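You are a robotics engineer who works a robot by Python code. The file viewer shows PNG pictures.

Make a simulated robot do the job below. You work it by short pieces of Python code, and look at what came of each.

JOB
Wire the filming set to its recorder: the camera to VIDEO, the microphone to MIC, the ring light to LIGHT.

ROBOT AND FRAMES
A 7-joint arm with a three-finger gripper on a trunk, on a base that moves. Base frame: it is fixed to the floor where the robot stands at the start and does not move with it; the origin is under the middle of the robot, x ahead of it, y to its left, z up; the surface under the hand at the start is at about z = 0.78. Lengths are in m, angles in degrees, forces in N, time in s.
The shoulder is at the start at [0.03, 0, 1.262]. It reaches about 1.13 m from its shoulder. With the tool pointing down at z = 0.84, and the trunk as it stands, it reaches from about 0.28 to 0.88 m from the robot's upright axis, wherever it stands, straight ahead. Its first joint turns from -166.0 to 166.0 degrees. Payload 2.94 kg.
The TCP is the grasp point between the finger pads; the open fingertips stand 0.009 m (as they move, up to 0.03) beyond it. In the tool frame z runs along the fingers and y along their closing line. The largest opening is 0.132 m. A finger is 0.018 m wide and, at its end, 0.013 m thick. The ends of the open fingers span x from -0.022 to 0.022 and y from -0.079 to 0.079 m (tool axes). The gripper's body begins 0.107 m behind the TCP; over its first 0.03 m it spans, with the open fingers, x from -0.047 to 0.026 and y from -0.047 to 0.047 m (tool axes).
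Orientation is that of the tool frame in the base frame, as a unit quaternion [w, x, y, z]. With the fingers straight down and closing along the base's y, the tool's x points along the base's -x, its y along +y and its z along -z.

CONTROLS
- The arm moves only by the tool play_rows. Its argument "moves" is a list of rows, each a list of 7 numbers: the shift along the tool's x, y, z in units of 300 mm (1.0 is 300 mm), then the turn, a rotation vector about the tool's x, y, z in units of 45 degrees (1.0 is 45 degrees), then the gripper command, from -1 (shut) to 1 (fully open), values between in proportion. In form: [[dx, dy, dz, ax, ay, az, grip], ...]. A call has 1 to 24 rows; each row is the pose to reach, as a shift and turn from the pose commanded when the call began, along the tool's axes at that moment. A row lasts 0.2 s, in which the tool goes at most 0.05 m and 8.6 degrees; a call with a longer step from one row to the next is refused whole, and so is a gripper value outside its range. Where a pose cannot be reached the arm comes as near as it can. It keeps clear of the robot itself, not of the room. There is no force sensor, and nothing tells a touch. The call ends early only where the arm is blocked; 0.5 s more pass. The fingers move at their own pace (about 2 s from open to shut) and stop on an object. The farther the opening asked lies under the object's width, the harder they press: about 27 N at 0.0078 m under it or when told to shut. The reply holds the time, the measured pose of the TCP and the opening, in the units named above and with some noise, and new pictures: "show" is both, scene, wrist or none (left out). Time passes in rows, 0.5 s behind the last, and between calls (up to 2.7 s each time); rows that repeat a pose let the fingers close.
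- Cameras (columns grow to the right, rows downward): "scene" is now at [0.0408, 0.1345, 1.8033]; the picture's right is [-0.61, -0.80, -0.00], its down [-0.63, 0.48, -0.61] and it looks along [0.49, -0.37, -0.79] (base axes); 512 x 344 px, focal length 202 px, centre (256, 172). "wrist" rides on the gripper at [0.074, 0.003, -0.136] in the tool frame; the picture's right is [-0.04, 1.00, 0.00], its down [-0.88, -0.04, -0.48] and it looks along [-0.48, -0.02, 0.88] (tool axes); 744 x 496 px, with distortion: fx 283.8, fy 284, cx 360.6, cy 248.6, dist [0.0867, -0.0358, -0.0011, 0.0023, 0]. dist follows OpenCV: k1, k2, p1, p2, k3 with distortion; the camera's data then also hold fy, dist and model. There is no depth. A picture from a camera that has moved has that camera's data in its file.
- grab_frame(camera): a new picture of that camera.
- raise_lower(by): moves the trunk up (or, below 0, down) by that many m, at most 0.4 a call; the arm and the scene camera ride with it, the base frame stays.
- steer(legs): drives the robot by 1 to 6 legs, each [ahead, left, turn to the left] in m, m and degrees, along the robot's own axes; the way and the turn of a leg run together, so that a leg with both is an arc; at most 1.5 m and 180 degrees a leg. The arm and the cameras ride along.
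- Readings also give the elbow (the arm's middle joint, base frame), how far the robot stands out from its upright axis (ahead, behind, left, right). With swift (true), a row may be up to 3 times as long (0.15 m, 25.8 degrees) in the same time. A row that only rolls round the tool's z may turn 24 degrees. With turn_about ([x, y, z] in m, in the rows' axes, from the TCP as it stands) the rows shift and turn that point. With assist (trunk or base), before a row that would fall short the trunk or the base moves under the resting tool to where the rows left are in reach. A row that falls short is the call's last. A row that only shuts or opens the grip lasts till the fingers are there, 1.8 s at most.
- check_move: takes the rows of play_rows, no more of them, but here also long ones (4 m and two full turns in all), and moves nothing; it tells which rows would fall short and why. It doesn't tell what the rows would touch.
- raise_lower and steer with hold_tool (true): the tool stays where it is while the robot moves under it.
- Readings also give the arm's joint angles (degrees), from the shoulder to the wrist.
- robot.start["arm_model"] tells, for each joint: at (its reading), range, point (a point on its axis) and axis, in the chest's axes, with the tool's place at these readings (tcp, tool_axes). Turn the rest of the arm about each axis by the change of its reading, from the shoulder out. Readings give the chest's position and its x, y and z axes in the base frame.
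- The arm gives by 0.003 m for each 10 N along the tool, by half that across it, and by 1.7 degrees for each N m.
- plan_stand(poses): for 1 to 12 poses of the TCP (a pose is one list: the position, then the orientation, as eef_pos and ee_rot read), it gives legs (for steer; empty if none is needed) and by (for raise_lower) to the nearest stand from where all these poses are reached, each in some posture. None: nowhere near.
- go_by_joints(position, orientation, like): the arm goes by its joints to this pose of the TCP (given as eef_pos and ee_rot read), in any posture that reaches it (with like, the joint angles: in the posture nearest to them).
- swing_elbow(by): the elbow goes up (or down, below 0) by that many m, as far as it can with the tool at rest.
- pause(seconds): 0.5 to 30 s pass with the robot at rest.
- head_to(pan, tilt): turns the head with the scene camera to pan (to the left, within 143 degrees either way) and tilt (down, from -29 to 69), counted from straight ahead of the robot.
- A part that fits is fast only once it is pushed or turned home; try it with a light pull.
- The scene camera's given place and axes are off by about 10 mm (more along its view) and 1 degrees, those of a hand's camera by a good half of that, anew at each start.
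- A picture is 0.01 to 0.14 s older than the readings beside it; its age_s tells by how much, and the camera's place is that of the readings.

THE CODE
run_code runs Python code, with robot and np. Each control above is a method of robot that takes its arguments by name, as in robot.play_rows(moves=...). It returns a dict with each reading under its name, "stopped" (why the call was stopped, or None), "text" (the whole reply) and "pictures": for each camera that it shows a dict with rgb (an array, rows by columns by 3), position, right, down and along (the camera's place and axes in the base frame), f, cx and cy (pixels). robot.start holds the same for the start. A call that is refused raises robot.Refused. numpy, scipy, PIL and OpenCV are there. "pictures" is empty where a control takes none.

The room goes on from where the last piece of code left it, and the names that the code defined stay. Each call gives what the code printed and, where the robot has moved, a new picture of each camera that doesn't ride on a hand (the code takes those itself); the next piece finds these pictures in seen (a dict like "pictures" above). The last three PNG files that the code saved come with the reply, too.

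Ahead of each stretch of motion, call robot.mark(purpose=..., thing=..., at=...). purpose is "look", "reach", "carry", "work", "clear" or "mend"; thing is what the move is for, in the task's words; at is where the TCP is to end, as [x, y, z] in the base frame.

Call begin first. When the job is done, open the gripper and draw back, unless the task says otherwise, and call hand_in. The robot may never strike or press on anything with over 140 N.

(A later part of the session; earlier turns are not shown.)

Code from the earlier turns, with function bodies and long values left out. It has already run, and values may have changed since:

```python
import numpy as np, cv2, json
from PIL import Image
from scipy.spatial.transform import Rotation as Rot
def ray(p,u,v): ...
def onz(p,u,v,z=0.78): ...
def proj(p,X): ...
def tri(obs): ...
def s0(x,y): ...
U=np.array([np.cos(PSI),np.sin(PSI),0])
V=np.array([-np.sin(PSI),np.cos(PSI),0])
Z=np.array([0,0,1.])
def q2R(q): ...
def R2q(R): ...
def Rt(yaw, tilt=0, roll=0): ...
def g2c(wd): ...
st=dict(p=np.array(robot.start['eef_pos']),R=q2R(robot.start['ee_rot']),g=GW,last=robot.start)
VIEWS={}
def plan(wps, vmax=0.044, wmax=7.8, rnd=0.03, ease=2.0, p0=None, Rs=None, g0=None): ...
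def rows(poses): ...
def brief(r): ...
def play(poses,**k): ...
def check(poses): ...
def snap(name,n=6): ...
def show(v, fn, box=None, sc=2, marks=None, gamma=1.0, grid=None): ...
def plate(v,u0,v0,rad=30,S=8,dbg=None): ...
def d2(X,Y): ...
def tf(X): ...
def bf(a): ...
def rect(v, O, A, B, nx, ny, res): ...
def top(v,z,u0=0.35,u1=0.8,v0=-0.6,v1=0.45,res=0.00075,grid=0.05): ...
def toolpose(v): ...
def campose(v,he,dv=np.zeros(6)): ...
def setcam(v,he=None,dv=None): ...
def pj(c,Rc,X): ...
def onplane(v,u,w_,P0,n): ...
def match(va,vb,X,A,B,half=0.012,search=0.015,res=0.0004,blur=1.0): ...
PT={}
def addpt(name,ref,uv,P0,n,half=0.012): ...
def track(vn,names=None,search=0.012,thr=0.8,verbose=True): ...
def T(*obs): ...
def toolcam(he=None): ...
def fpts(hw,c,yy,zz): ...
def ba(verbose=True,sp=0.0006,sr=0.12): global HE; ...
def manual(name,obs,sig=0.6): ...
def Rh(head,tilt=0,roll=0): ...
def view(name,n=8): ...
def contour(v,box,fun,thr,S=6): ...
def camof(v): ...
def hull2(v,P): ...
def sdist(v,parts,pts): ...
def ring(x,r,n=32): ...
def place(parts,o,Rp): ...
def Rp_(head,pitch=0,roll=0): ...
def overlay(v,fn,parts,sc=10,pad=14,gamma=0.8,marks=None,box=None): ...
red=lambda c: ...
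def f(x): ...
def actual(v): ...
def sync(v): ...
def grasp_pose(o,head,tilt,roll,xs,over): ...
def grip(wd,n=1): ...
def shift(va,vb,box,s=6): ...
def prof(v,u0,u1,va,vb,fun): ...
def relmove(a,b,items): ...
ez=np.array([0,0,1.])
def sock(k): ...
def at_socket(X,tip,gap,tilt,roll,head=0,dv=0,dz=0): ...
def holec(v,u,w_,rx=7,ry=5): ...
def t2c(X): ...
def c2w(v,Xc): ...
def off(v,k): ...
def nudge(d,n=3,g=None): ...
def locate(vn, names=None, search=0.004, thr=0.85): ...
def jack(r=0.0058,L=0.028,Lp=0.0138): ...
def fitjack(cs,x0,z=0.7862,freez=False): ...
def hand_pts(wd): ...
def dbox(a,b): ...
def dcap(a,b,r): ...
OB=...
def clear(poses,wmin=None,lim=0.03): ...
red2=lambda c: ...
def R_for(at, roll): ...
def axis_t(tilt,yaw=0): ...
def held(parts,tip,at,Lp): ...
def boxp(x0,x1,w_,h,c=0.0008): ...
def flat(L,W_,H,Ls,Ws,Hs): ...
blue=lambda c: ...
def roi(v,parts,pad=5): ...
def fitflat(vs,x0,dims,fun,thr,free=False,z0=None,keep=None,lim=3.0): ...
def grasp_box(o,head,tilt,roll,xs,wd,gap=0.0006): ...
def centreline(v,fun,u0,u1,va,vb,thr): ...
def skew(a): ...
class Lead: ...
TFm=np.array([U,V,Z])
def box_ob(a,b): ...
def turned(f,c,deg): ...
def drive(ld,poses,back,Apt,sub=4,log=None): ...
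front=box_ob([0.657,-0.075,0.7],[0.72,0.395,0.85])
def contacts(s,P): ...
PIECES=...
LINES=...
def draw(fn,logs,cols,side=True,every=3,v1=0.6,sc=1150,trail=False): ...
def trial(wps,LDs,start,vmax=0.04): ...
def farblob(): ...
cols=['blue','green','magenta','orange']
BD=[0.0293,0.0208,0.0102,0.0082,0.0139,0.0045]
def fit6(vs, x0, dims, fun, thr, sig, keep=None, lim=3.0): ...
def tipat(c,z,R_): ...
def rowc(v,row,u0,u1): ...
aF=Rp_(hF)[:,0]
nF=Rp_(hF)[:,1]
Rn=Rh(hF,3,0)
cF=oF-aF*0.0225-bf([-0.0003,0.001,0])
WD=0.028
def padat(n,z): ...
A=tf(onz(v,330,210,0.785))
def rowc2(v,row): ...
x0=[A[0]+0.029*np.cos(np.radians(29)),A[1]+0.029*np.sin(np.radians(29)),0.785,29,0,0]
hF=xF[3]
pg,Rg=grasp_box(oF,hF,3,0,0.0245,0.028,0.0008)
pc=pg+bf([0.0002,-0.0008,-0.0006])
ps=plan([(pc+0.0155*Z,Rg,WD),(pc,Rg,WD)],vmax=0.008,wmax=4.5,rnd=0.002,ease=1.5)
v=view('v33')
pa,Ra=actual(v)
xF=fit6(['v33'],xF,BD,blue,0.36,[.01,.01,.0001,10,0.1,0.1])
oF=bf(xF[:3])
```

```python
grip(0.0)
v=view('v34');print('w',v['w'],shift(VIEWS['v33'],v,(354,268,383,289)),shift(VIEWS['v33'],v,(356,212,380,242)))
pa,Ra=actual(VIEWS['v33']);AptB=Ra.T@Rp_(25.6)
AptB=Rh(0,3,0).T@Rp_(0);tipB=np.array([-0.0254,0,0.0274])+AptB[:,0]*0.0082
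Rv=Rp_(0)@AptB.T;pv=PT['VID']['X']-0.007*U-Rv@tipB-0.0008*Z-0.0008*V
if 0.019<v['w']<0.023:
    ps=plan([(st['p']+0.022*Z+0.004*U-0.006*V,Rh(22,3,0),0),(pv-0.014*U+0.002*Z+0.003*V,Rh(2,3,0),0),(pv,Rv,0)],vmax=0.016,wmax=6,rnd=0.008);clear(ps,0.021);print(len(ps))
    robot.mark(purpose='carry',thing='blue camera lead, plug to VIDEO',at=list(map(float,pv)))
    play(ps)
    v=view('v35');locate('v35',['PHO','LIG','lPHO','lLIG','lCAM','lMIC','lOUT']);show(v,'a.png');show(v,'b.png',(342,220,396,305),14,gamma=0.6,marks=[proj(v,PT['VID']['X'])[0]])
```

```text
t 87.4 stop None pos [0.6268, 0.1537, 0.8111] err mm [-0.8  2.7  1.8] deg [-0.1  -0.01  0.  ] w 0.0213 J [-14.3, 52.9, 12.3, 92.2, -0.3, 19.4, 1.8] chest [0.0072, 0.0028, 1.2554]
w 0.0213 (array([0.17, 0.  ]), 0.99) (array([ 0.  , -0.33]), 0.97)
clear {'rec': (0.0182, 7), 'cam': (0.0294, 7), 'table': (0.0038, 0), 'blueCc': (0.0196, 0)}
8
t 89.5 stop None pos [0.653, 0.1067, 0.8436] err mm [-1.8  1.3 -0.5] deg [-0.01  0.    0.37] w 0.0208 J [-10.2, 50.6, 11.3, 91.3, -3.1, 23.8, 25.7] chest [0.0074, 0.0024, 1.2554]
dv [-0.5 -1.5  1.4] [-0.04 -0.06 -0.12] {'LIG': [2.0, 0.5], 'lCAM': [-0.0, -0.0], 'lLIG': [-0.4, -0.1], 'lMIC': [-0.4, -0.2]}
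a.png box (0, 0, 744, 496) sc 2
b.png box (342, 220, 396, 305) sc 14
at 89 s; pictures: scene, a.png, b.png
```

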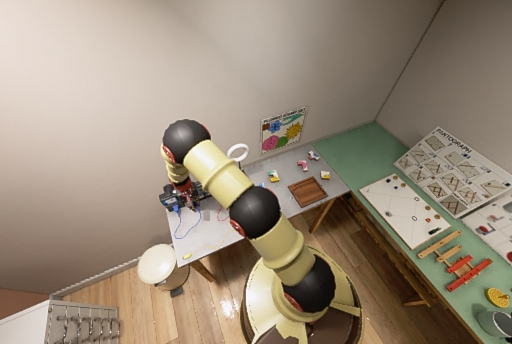

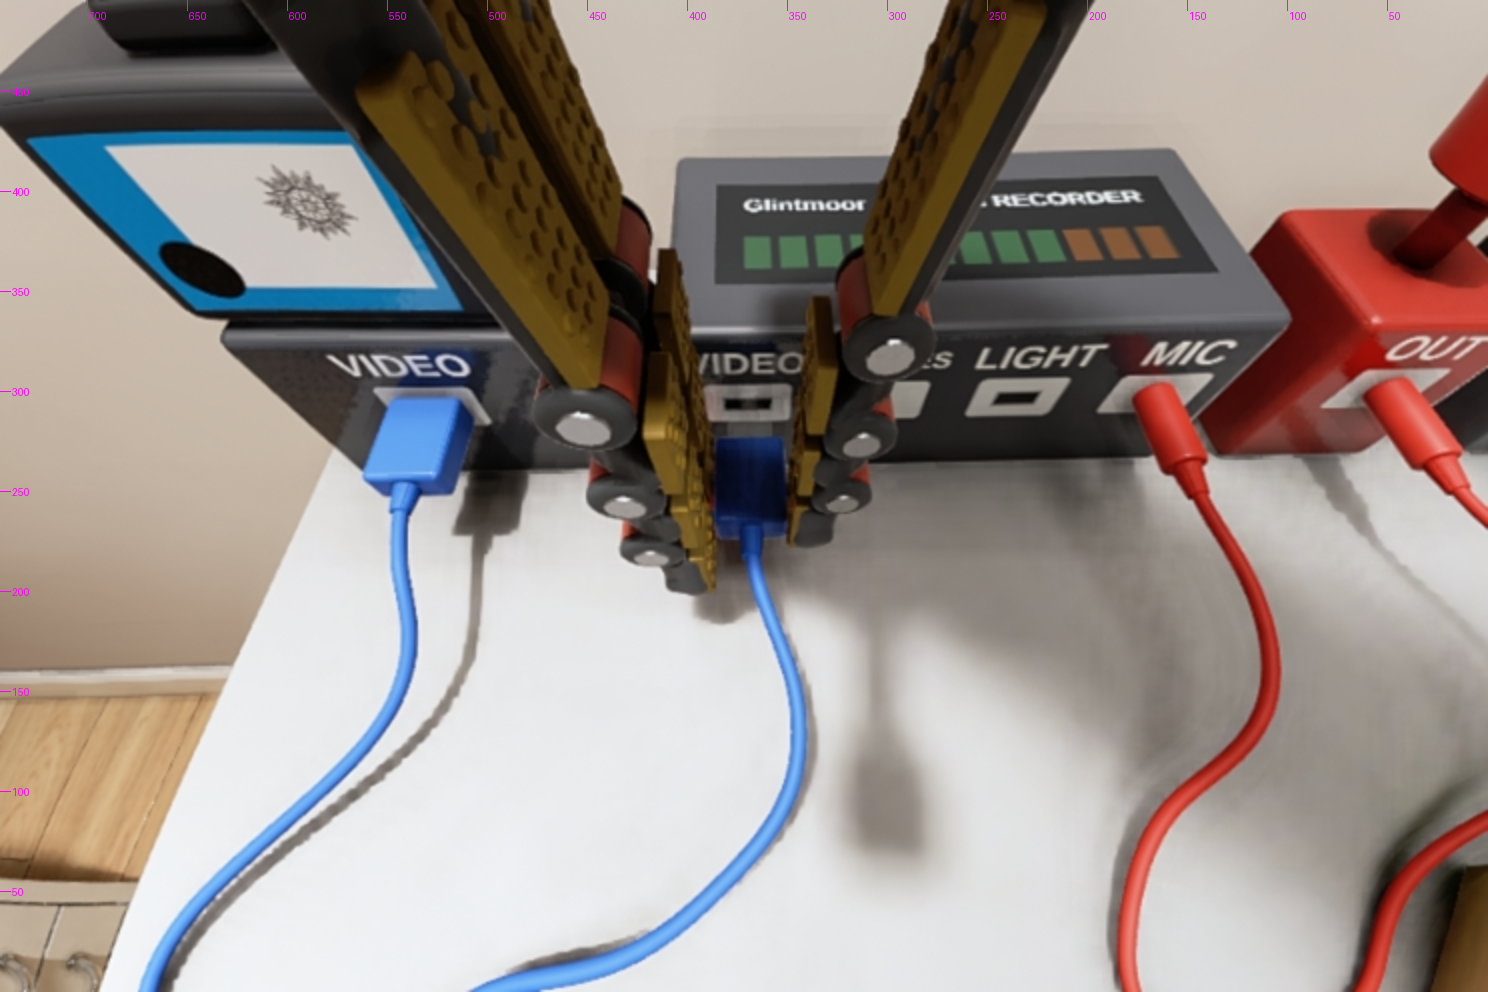

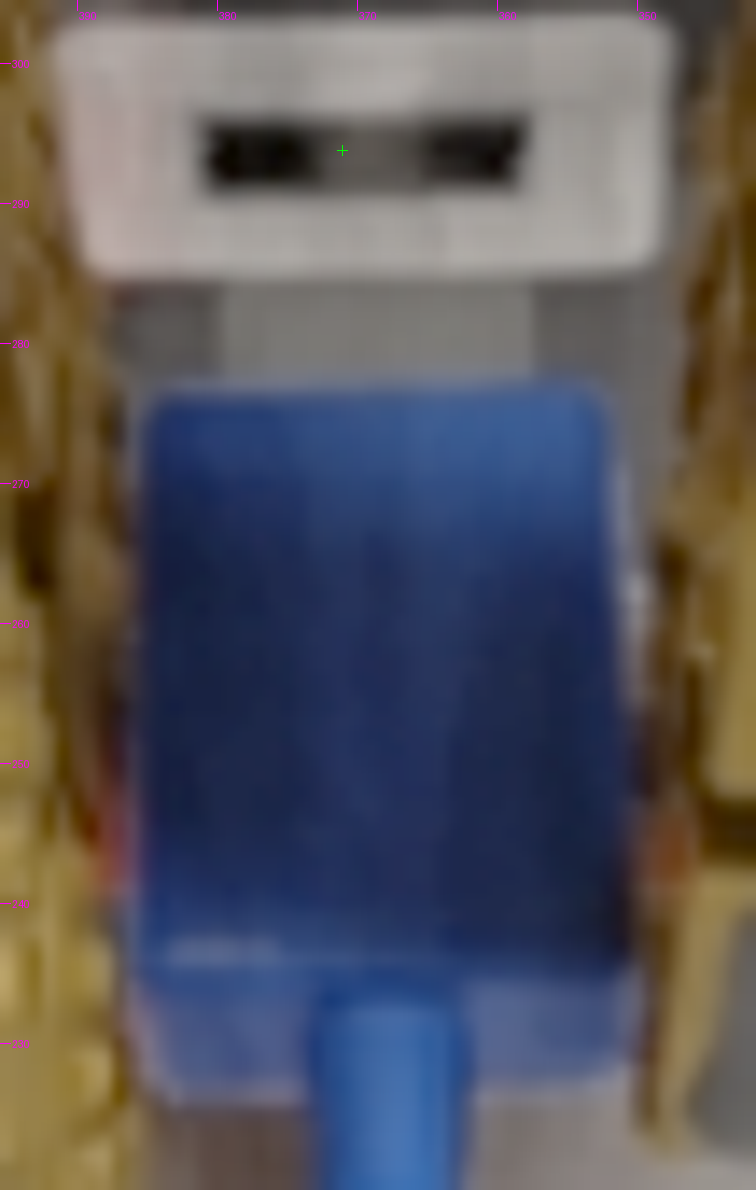

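```python
v=VIEWS['v35'];v['dv']=np.zeros(6);setcam(v)
for k in ('lLIG','lMIC'): PT[k]['X']=onplane(VIEWS['v2'],*PT[k]['obs']['v2'][:2],0.6569*U,U)
track('v35',['LIG','lLIG','lMIC','lCAM'],search=0.004,thr=0.85);track('v31',['VID','PHO','LIG','lVID','lPHO','lLIG','lCAM'],search=0.003,thr=0.9,verbose=False)
PT['VID']['obs']['v35']=(369.5,293.55,0.25);ba(False)
for k in ('VID','LIG','lLIG','lMIC'): print(k,tf(PT[k]['X']),{vn:round(float(np.linalg.norm(proj(VIEWS[vn],PT[k]['X'])[0]-o[:2])),1) for vn,o in PT[k]['obs'].items()})
tc=toolcam();e_=onplane(tc,368.6,284.5,ez*(0.0277+0.0004-0.00225),ez);tipB=e_-AptB[:,2]*0.00225;print(tipB)
TIPC=t2c(tipB);d=off(v,'VID');pa,Ra=actual(v);print('plug yaw,pitch,roll',Rot.from_matrix(TFm@Ra@AptB).as_euler('ZYX',degrees=True))
robot.mark(purpose='work',thing='blue plug into VIDEO',at=list(map(float,st['p']+0.017*U)))
p0=st['p'].copy();play([(p0+bf([a,-d[1],-d[2]]),st['R'],0) for a in (0.003,0.006,0.009,0.003-d[0],0.004-d[0])])
v=view('v36');locate('v36',['LIG','lLIG','lMIC','lCAM']);d=off(v,'VID');show(v,'b.png',(342,255,396,305),18,gamma=0.6,marks=[proj(v,PT['VID']['X'])[0]])
```

```text
v35 [('LIG', 0.99, [1.5, -1.3]), ('lCAM', 0.91, [1.4, -1.3]), ('lLIG', 0.96, [1.3, -1.4]), ('lMIC', 0.96, [1.7, -1.3])]
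HE mm [-0.9 -4.1 12.4] deg [ 0.36  0.09 -0.7 ] ztip 0.0076 sd [0.3 0.3 0.9] [0.08 0.12 0.07] cost 19.8 n 127
VID [0.6562 0.251  0.8191] {'v2': 0.1, 'v1': 0.2, 'v6': 0.0, 'v25': 0.1, 'v9': 0.0, 'v31': 0.2, 'v35': 0.2}
LIG [0.6566 0.1627 0.8189] {'v2': 0.1, 'v15': 0.1, 'v25': 0.1, 'v35': 0.1, 'v31': 0.1}
lLIG [0.6567 0.1631 0.8374] {'v2': 0.0, 'v35': 0.1, 'v31': 0.1}
lMIC [0.6569 0.1193 0.8372] {'v2': 0.0, 'v35': 0.0}
[-0.0334 -0.0003  0.0281]
tip - hole (u,v,z) mm [-8.5 -0.6 -1. ] act-cmd [-1.5  0.6  0.2]
plug yaw,pitch,roll [ 0.2167 -0.0171 -0.136 ]
t 90.8 stop None pos [0.6629, 0.1046, 0.8443] err mm [-4.2  1.4 -0.9] deg [-0.09  0.36  0.37] w 0.0211 J [-9.7, 51.7, 10.7, 89.3, -2.6, 25.5, 24.7] chest [0.0067, 0.0026, 1.2555]
dv [ 0.2  0.1 -0.2] [-0.    0.    0.06] {'LIG': [-0.1, 0.0], 'lCAM': [0.0, -0.0], 'lLIG': [-0.0, 0.0], 'lMIC': [0.1, 0.0]}
tip - hole (u,v,z) mm [ 1.9  0.  -0.3] act-cmd [-3.4  0.6  0.1]
b.png box (342, 255, 396, 305) sc 18
at 91 s; pictures: scene, b.png
```

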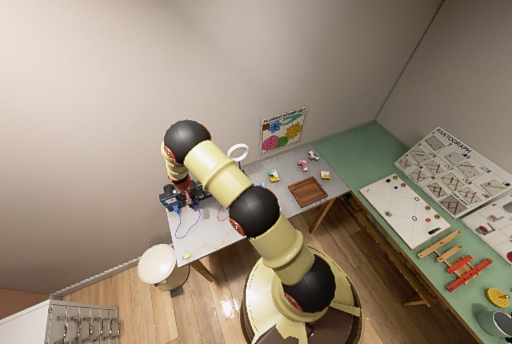

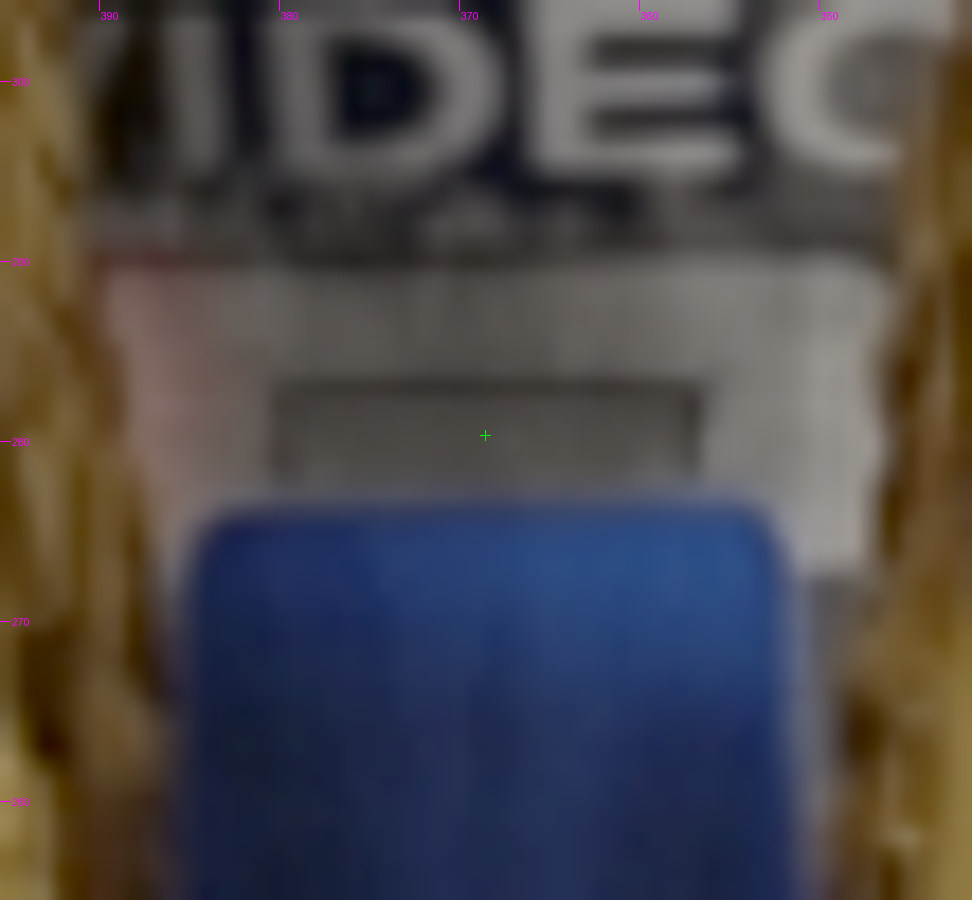

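```python
p0=st['p'].copy();play([(p0+bf([a,0,0.0002]),st['R'],0) for a in (0.0025,0.005,0.0075,0.01,0.0115,0.012)])
v=view('v37');locate('v37',['LIG','lLIG','lMIC','lCAM']);d=off(v,'VID');show(v,'b.png',(342,255,396,305),18,gamma=0.6,marks=[proj(v,PT['VID']['X'])[0]])
print('plug shift',shift(VIEWS['v35'],v,(356,212,380,240)))
```

```text
t 92.2 stop None pos [0.6709, 0.102, 0.8449] err mm [-7.9  1.5 -0.5] deg [-0.13  0.94  0.13] w 0.0211 J [-9.3, 52.9, 10.1, 87.5, -1.8, 27.4, 23.7] chest [0.0038, 0.0046, 1.2539]
dv [-0.4 -0.   0.1] [ 0.04 -0.01 -0.02] {'LIG': [-0.1, 0.0], 'lCAM': [0.1, 0.0], 'lLIG': [-0.0, -0.0], 'lMIC': [0.1, -0.1]}
tip - hole (u,v,z) mm [ 8.7 -0.3 -0.5] act-cmd [-8.4  0.4  0. ]
b.png box (342, 255, 396, 305) sc 18
plug shift (array([0. , 0.5]), 0.94)
at 92 s; pictures: scene, b.png
```

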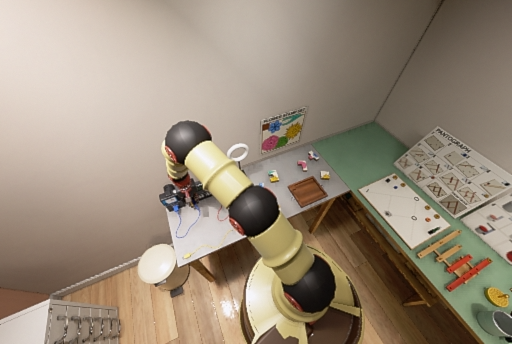

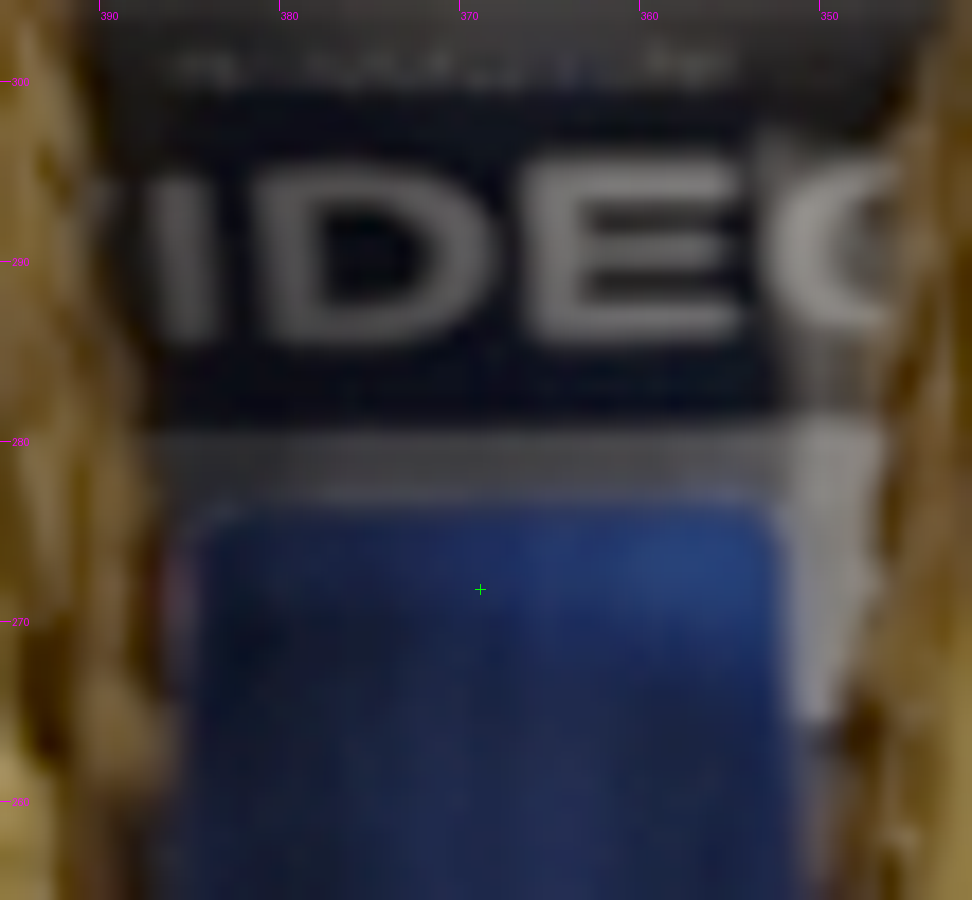

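```python
p0=st['p'].copy();play([(p0+U*a,st['R'],0) for a in (0.0015,0.0015,-0.002,-0.006,-0.009,-0.0102)])
v=view('v38');locate('v38',['LIG','lLIG','lMIC','lCAM']);d=off(v,'VID')
print('plug shift',shift(VIEWS['v37'],v,(356,212,380,240)),'label shift',shift(VIEWS['v37'],v,(352,283,385,298)))
yel=lambda c:(c[...,0]+c[...,1]-2*c[...,2])/(c[...,0]+c[...,1]+60)
YD=[0.028,0.017,0.0095,0.008,0.012,0.0045]
print('right');oYR,hYR,dm=fitflat(['v24','v22'],[0.401,-0.041,-90],YD,yel,0.4,True,z0=0.7848)
overlay(VIEWS['v24'],'a.png',place(flat(*dm,*YD[3:]),oYR,Rp_(hYR)),sc=12,pad=8)
print('left');oYL,hYL,dm2=fitflat(['v24'],[0.386,0.372,90],[*dm,*YD[3:]],yel,0.25,False,z0=oYR[2])
overlay(VIEWS['v24'],'b.png',place(flat(*dm,*YD[3:]),oYL,Rp_(hYL)),sc=12,pad=8)
ss=np.array([robot.grab_frame(camera='scene')['pictures']['scene']['rgb'] for i in range(6)],float).mean(0).astype(np.uint8)
Image.fromarray(ss).crop((155,190,235,270)).resize((960,960),Image.BICUBIC).save('c.png')
```

```text
t 93.7 stop None pos [0.6705, 0.1022, 0.8444] err mm [ 1.6 -0.6 -1. ] deg [ 0.1  -0.13 -0.21] w 0.0211 J [-9.6, 51.8, 10.8, 88.9, -2.8, 25.3, 25.2] chest [0.01, 0.0025, 1.2563]
dv [-0.6  0.5  0.1] [-0.04  0.01  0.15] {'LIG': [-0.1, -0.0], 'lCAM': [0.1, -0.2], 'lLIG': [-0.1, 0.0], 'lMIC': [0.1, 0.0]}
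tip - hole (u,v,z) mm [ 8.8 -0.3 -0.4] act-cmd [ 1.5  0.4 -0.5]
plug shift (array([-0.17, -0.33]), 0.96) label shift (array([0.17, 0.5 ]), 0.96)
right
shoulder [ 0.4033 -0.0378  0.7864] head -87.5 dims [0.0279 0.017  0.0126] cost 20.6
a.png box (529, 112, 576, 145) sc 12
left
shoulder [0.3864 0.3696 0.7864] head 90.8 dims [0.0279 0.017  0.0126] cost 5.8
b.png box (324, 175, 362, 204) sc 12
at 94 s; pictures: scene, a.png, b.png, c.png
```

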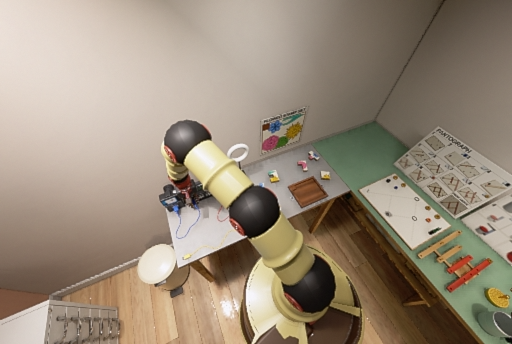

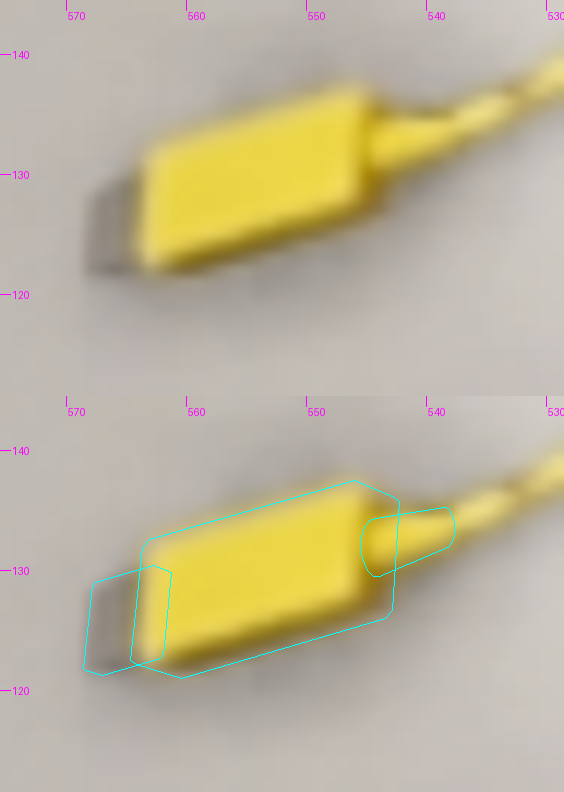

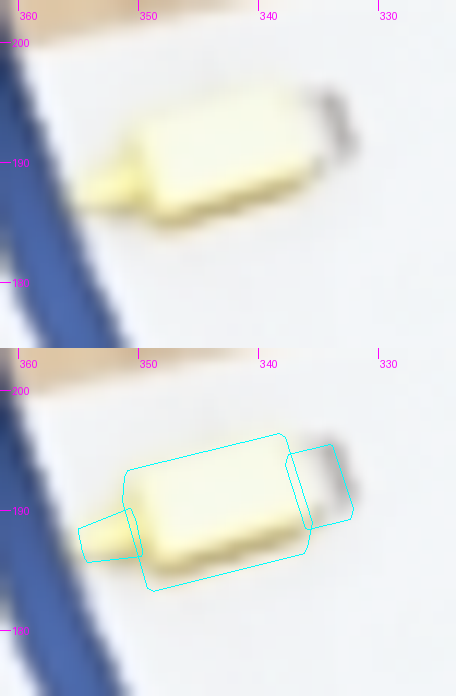

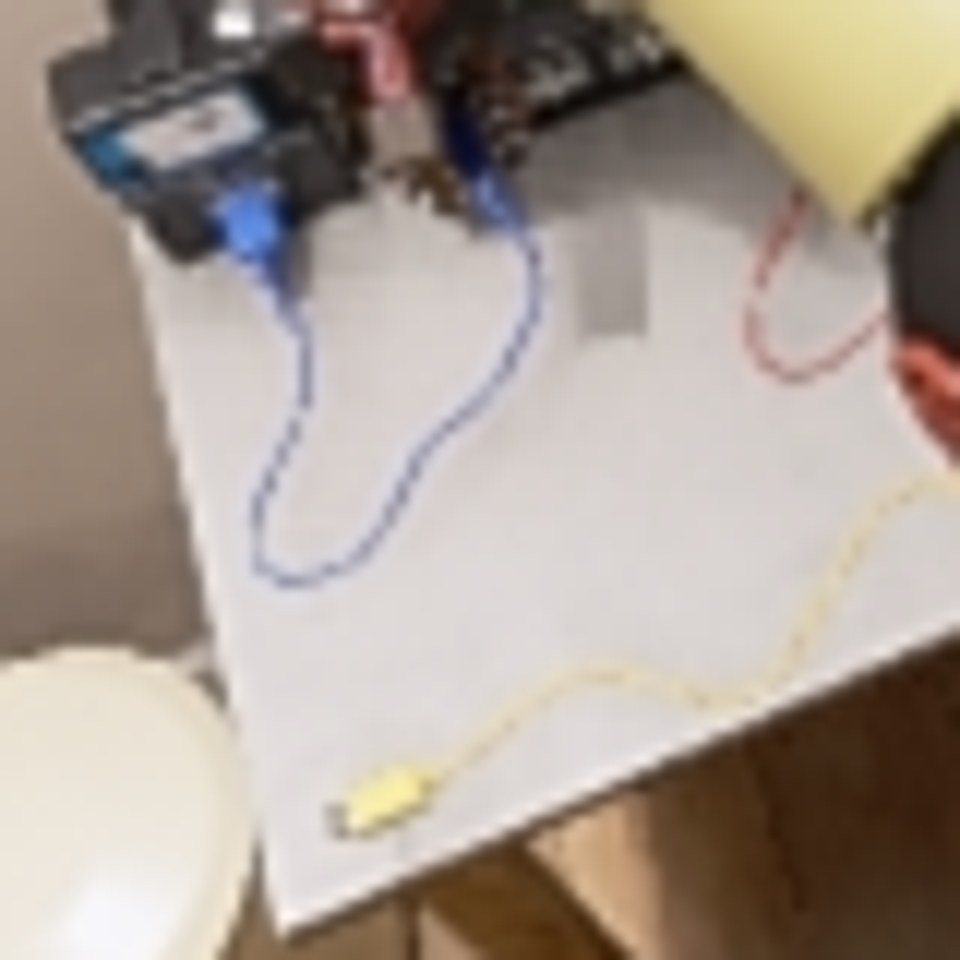

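```python
vv,uu=centreline(VIEWS['v24'],yel,0.358,0.44,0.315,-0.002,0.05);vv=np.r_[0.341,0.335,0.33,vv,-0.009];uu=np.r_[0.386,0.386,0.3875,uu,0.402]
YC=np.polyfit(vv,uu,11);tv=np.linspace(0.3415,-0.0098,200);yrest=np.c_[np.polyval(YC,tv),tv,np.full(200,0.785)];print(np.linalg.norm(np.diff(yrest,axis=0),axis=1).sum(),yrest[::14,0].round(3))
LINES['gold']=yrest[::5,:2];LINES['blue']=np.c_[[0.656,0.58,0.53,0.48,0.46,0.48,0.53,0.57,0.656],[0.35,0.343,0.365,0.385,0.36,0.33,0.285,0.245,0.25]]
PIECES['green']=[tuple(tf(onz(VIEWS['v24'],*d2(*xy),0.8))[:2]) for xy in [(478,766),(523,797),(470,864),(448,851),(422,884),(398,863)]];print(np.round(PIECES['green'],3))
cg=np.array([0.491,0.057,0]);g1=turned(box_ob([-0.025,-0.025,0.7],[0.025,0.025,0.80]),cg,46);g2=turned(box_ob([-0.0125,-0.05,0.7],[0.0125,0.0,0.80]),np.array([0.483,0.046,0]),46)
YD=[0.028,0.017,0.0098,0.008,0.012,0.0045];oYL=bf([0.386,0.3696,0.785]);hYL=90.5
pgY,RgY=grasp_box(oYL,hYL,3,0,0.0245,0.026,0.0008);AptY=RgY.T@Rp_(hYL);shY=RgY.T@(oYL-pgY);backY=shY-AptY[:,0]*0.028;tipY=shY+AptY[:,0]*0.008
Rl=Rp_(0)@AptY.T;pl_=PT['LIG']['X']-0.007*U-Rl@tipY
PY=[(0.111,0.2,0.8),(0.135,0.6,1.0),(0.095,0.25,1.0)]
def gforce(ld): return sum((400*np.clip(d,0,None)[:,None]*n)[:,:2].sum(0) for d,n in ld.contacts(ld.P)[2:])
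def trialY(wps):
    ps=[(pgY,RgY,0)]+plan([(bf(a[:3]),Rh(a[3],3,0),0) for a in wps]+[(pl_-0.02*U+0.012*Z,Rl,0),(pl_,Rl,0)],vmax=0.03,wmax=7,rnd=0.025,p0=pgY,Rs=RgY,g0=0);logs=[];L=[]
    for lam,mp,mu in PY:
        ld=Lead(yrest,hYL,-88,lam,mp,mu,(0.028,0.017,0.0098,0.008),obst=[front,g1,g2],N=22);lg=[];fm=0
        for a in zip(ps,ps[1:]+[(pl_+0.015*U,Rl,0)]*0):
            drive(ld,list(a),backY,AptY,sub=3,log=lg);fm=max(fm,np.linalg.norm(gforce(ld)))
        drive(ld,[ps[-1],(pl_+0.015*U,Rl,0)],backY,AptY,sub=3,log=lg)
        logs.append(lg);L.append(ld);print(len(ps),ld.far(),'tip',ld.P[-2].round(3),'force on piece',round(fm,3))
    return ps,logs,L
psa,logs,La=trialY([(0.39,0.342,0.85,90),(0.47,0.28,0.90,55),(0.56,0.19,0.89,15)]);draw('a.png',logs,cols,side=False,trail=True,every=5)
psb,logs,Lb=trialY([(0.39,0.342,0.85,90),(0.50,0.33,0.90,65),(0.59,0.24,0.90,30)]);draw('b.png',logs,cols,side=False,trail=True,every=5)
```

```text
0.3942682725524269 [0.382 0.392 0.4   0.399 0.383 0.368 0.372 0.393 0.414 0.419 0.409 0.393 0.387 0.391 0.4  ]
[[0.454 0.061]
 [0.487 0.097]
 [0.522 0.059]
 [0.509 0.043]
 [0.525 0.026]
 [0.507 0.008]]
18 (array([ 0.398, -0.011,  0.785]), array([-83.,  -1.,   1.])) tip [ 0.403 -0.047  0.785] force on piece 0
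18 (array([ 0.399, -0.011,  0.784]), array([-83.,  -1.,   1.])) tip [ 0.403 -0.047  0.785] force on piece 0
18 (array([ 0.399, -0.01 ,  0.785]), array([-84.,  -0.,   0.])) tip [ 0.403 -0.046  0.785] force on piece 0
19 (array([ 0.398, -0.008,  0.785]), array([-100.,   -1.,    1.])) tip [ 0.392 -0.044  0.785] force on piece 0
19 (array([ 0.402, -0.009,  0.784]), array([-97.,  -0.,   1.])) tip [ 0.398 -0.045  0.785] force on piece 0
19 (array([ 0.4  , -0.008,  0.785]), array([-97.,  -0.,   0.])) tip [ 0.396 -0.044  0.785] force on piece 0
at 94 s; pictures: a.png, b.png
```

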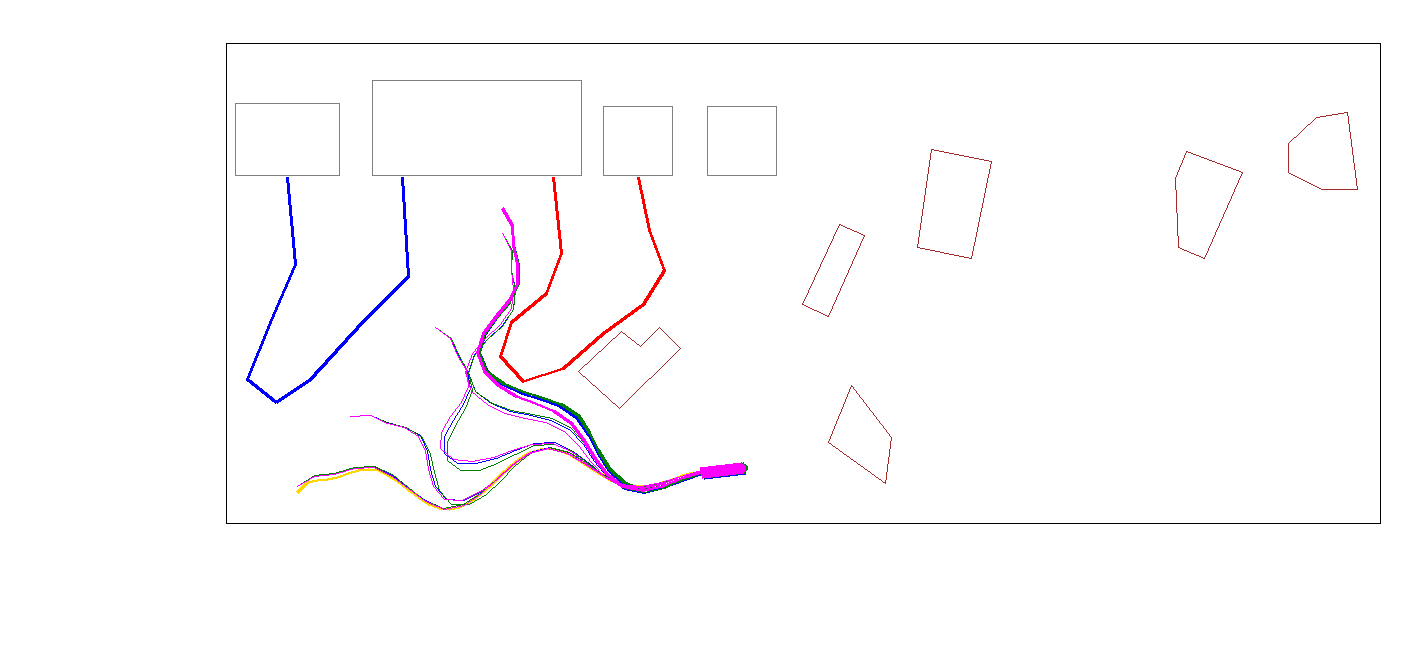

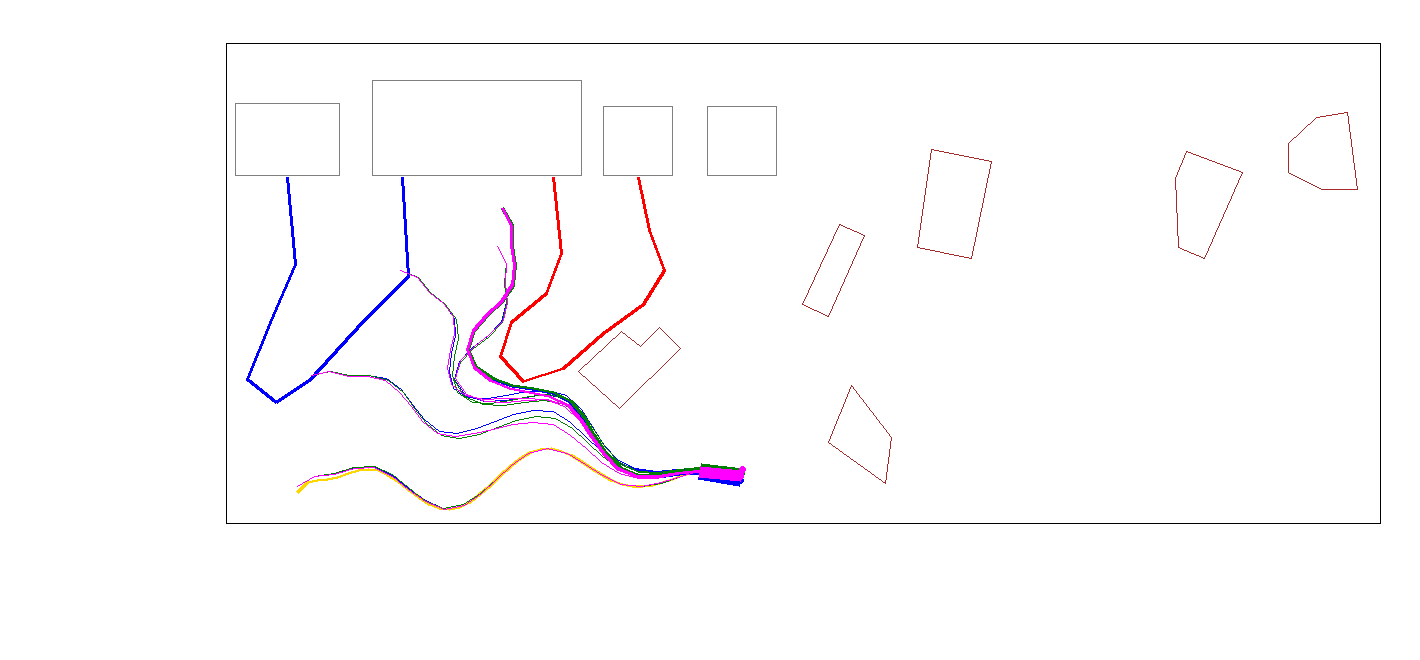

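```python
OB['blueV']=dbox([0.62,0.24,0.813],[0.657,0.262,0.825]);OB['green']=dcap([0.487,0.065,0.78],[0.505,0.028,0.78],0.036)
pre=pgY+0.028*Z
ps=plan([(st['p']+0.022*Z-0.004*U,st['R'],0.028),(bf([0.56,0.275,0.885]),Rh(22,3,0),0.028),(bf([0.43,0.33,0.868]),Rh(76,3,0),0.028),(pre,RgY,0.028)],vmax=0.036,wmax=7.5,rnd=0.018);ps=[(a,b,0.028) for a,b,c in ps]
clear(ps,0.028);check(ps)
robot.mark(purpose='clear',thing='blue plug in VIDEO',at=list(map(float,st['p']+0.022*Z)))
grip(0.028)
robot.mark(purpose='reach',thing='yellow ring light lead, left plug',at=list(map(float,pgY)))
play(ps)
v=view('v39');show(v,'a.png');overlay(v,'b.png',place(flat(*YD),oYL,Rp_(hYL)),sc=9,gamma=1.6)
```

```text
clear {'rec': (0.0057, 0), 'camb': (0.0241, 0), 'cam': (0.0176, 0), 'table': (0.0288, 14), 'blueV': (0.0028, 0)}
15 every row is in reach
t 94.9 stop None pos [0.6673, 0.1037, 0.846] err mm [-1.6  0.9  0.6] deg [-0.01 -0.11 -0.21] w 0.028 J [-9.7, 51.6, 10.8, 89.0, -3.0, 25.3, 25.5] chest [0.0083, 0.0022, 1.2553]
t 98.4 stop None pos [0.4534, 0.2487, 0.8406] err mm [-0.3  0.6  2.7] deg [-0.15 -0.06 -0.  ] w 0.028 J [-29.2, 37.4, 23.6, 107.4, 13.0, 9.5, -61.1] chest [0.0072, 0.0034, 1.2546]
a.png box (0, 0, 744, 496) sc 2
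b.png box (339, 182, 393, 272) sc 9
at 98 s; pictures: scene, a.png, b.png
```

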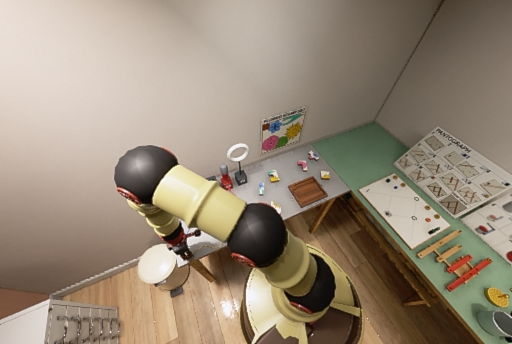

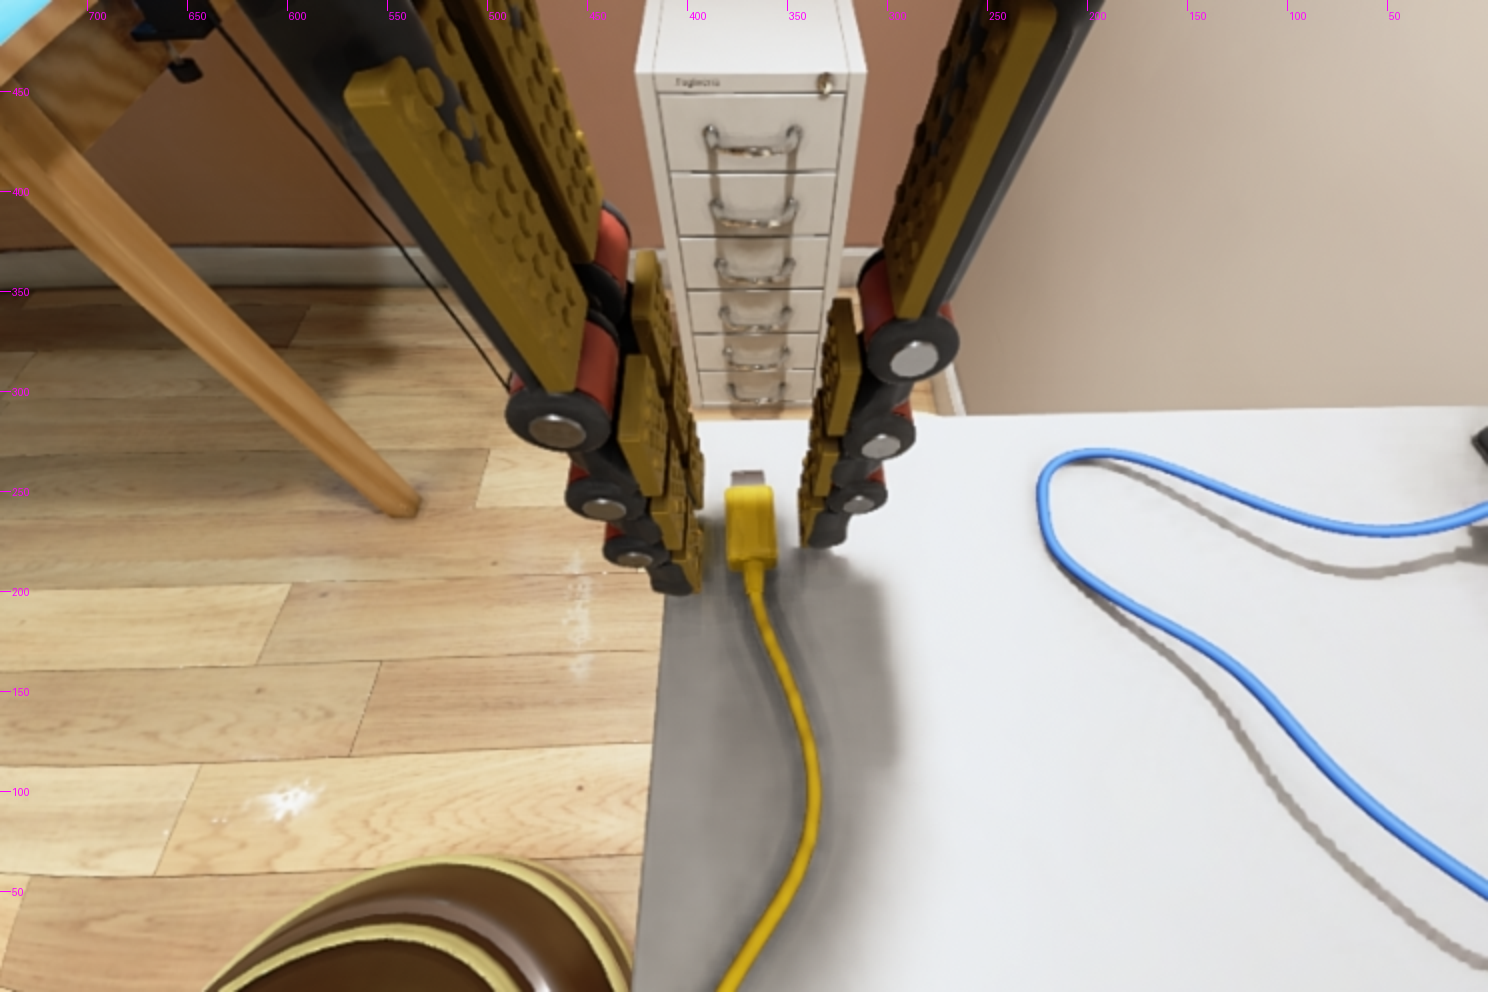

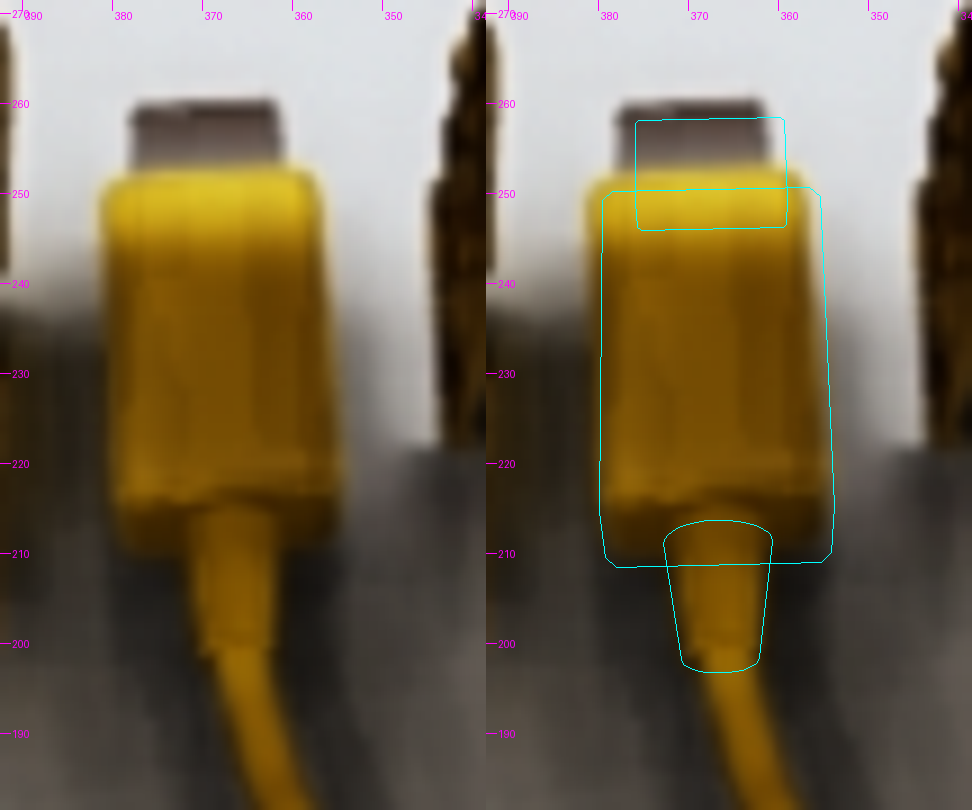

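```python
def flat(L,W_,H,Ls,Ws,Hs): return [boxp(-L,0,W_,H),np.r_[ring(-L,0.0033),ring(-L-0.008,0.0025)],boxp(0,Ls,Ws,Hs,0.0003)]
yel2=lambda c:(c[...,0]+c[...,1]-2*c[...,2])/(c[...,0]+c[...,1]+150)
oY,hY,dm=fitflat(['v39','v3'],[0.385,0.371,92],[0.028,0.017,0.0095,0.008,0.012,0.0045],yel2,0.42,True,z0=0.7847,keep={'v3':lambda c:(c[:,1]<240)&(c[:,0]<742)},lim=2.5)
overlay(VIEWS['v39'],'b.png',place(flat(*dm,*YD[3:]),oY,Rp_(hY)),sc=9,gamma=1.0);overlay(VIEWS['v3'],'a.png',place(flat(*dm,*YD[3:]),oY,Rp_(hY)),sc=9,gamma=1.0,box=(700,180,744,265))
v=VIEWS['v39'];print('act-cmd',tf(actual(v)[0]-st['p'])*1e3)
```

```text
shoulder [0.3846 0.3706 0.7852] head 92.6 dims [0.0278 0.0168 0.0116] cost 15.3
b.png box (340, 186, 395, 273) sc 9
a.png box (700, 180, 744, 265) sc 9
act-cmd [-0.5656  0.3087  1.8176]
at 98 s; pictures: b.png, a.png
```

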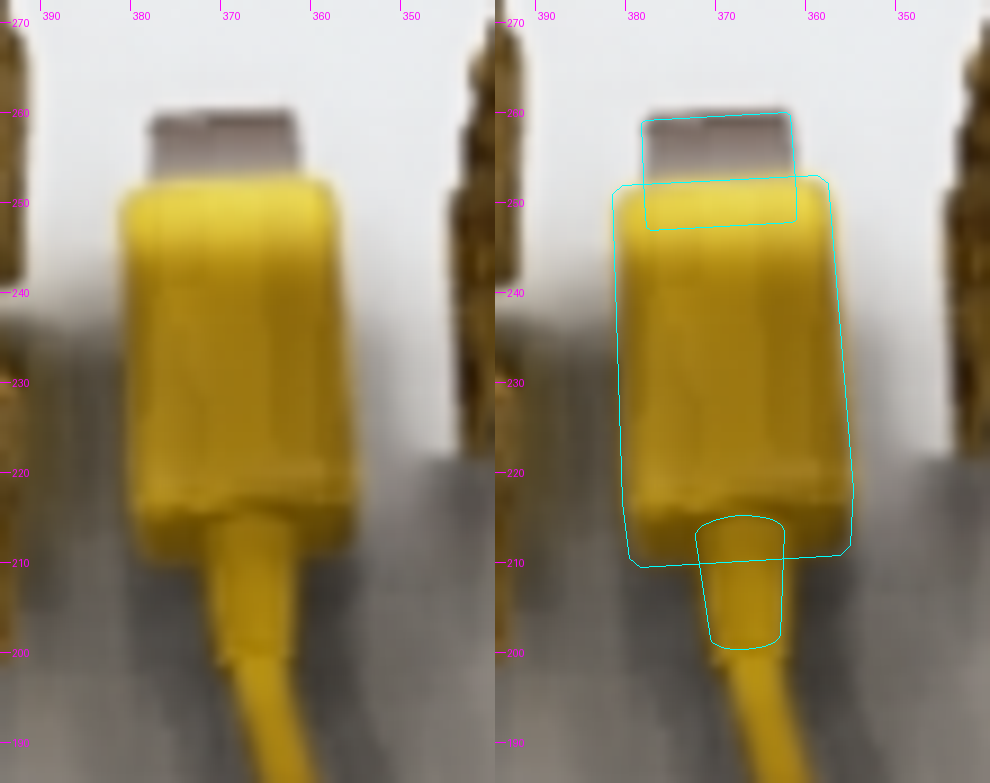

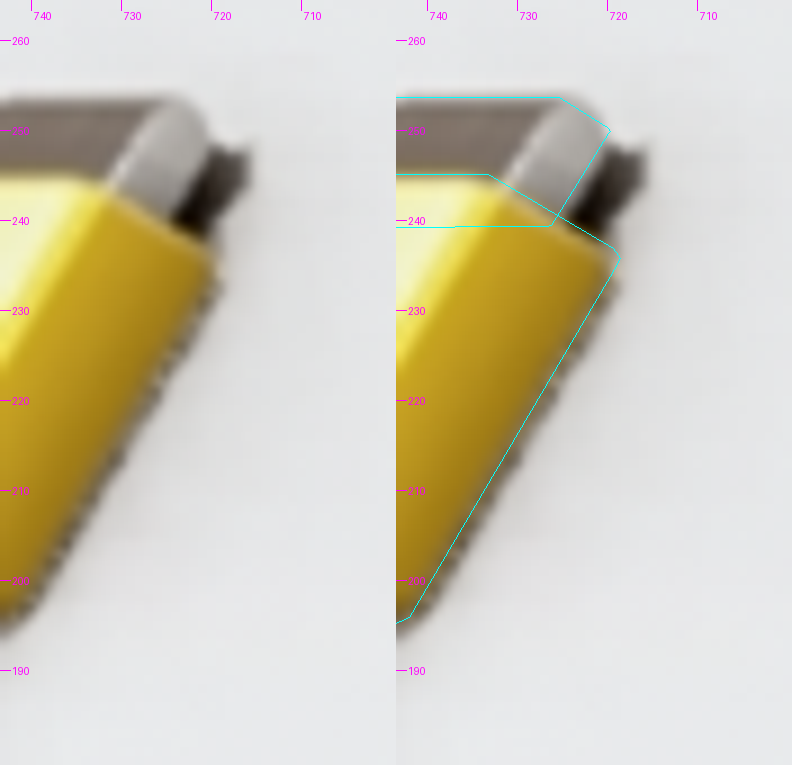

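```python
YD=[0.0278,0.0168,0.011,0.008,0.012,0.0045]
pg,Rg=grasp_box(oY,hY,3,0,0.0245,0.024,0.0012);print(tf(pg),Rg.T@(oY-pg))
pc=pg+bf([0.0006,-0.0003,-0.0015])
ps=plan([(pc+0.014*Z,Rg,0.024),(pc,Rg,0.024)],vmax=0.011,rnd=0.004);ps=[(a,b,0.024) for a,b,c in ps]
robot.mark(purpose='reach',thing='yellow ring light lead, left plug',at=list(map(float,pg)))
play(ps)
v=view('v40');pa,Ra=actual(v);print('act-goal',tf(pa-pg)*1e3)
keepY={'v40':lambda c:abs(c[:,0]-368.5)<17.5}
oY2,hY2,_=fitflat(['v40'],[*tf(oY)[:2],hY],YD,lambda c:(c[...,0]+c[...,1]-2*c[...,2])/400*(abs(np.arange(c.shape[1])-c.shape[1]/2)<17)[None,:],0.42,False,z0=oY[2],lim=2);print('in tool',Ra.T@(oY2-pa),'by earlier fit',Ra.T@(oY-pa))
overlay(v,'b.png',place(flat(*YD),oY2,Rp_(hY2)),box=(330,190,410,300),sc=8,gamma=0.9)
```

```text
[0.3858 0.3448 0.8103] [-0.0245 -0.      0.0264]
t 99.7 stop None pos [0.4538, 0.2494, 0.811] err mm [-0.2  0.7  2.2] deg [-0.07 -0.05  0.05] w 0.0241 J [-29.2, 39.9, 26.0, 104.1, 16.3, 8.0, -66.4] chest [0.007, 0.0037, 1.2546]
act-goal [-0.3142  0.6563  0.9815]
shoulder [0.3837 0.3712 0.7852] head 92.0 dims [0.0277 0.0169 0.011 ] cost 11.5
in tool [-0.0244  0.0006  0.0274] by earlier fit [-0.0238 -0.0002  0.0273]
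b.png box (330, 190, 410, 300) sc 8
at 100 s; pictures: scene, b.png
```

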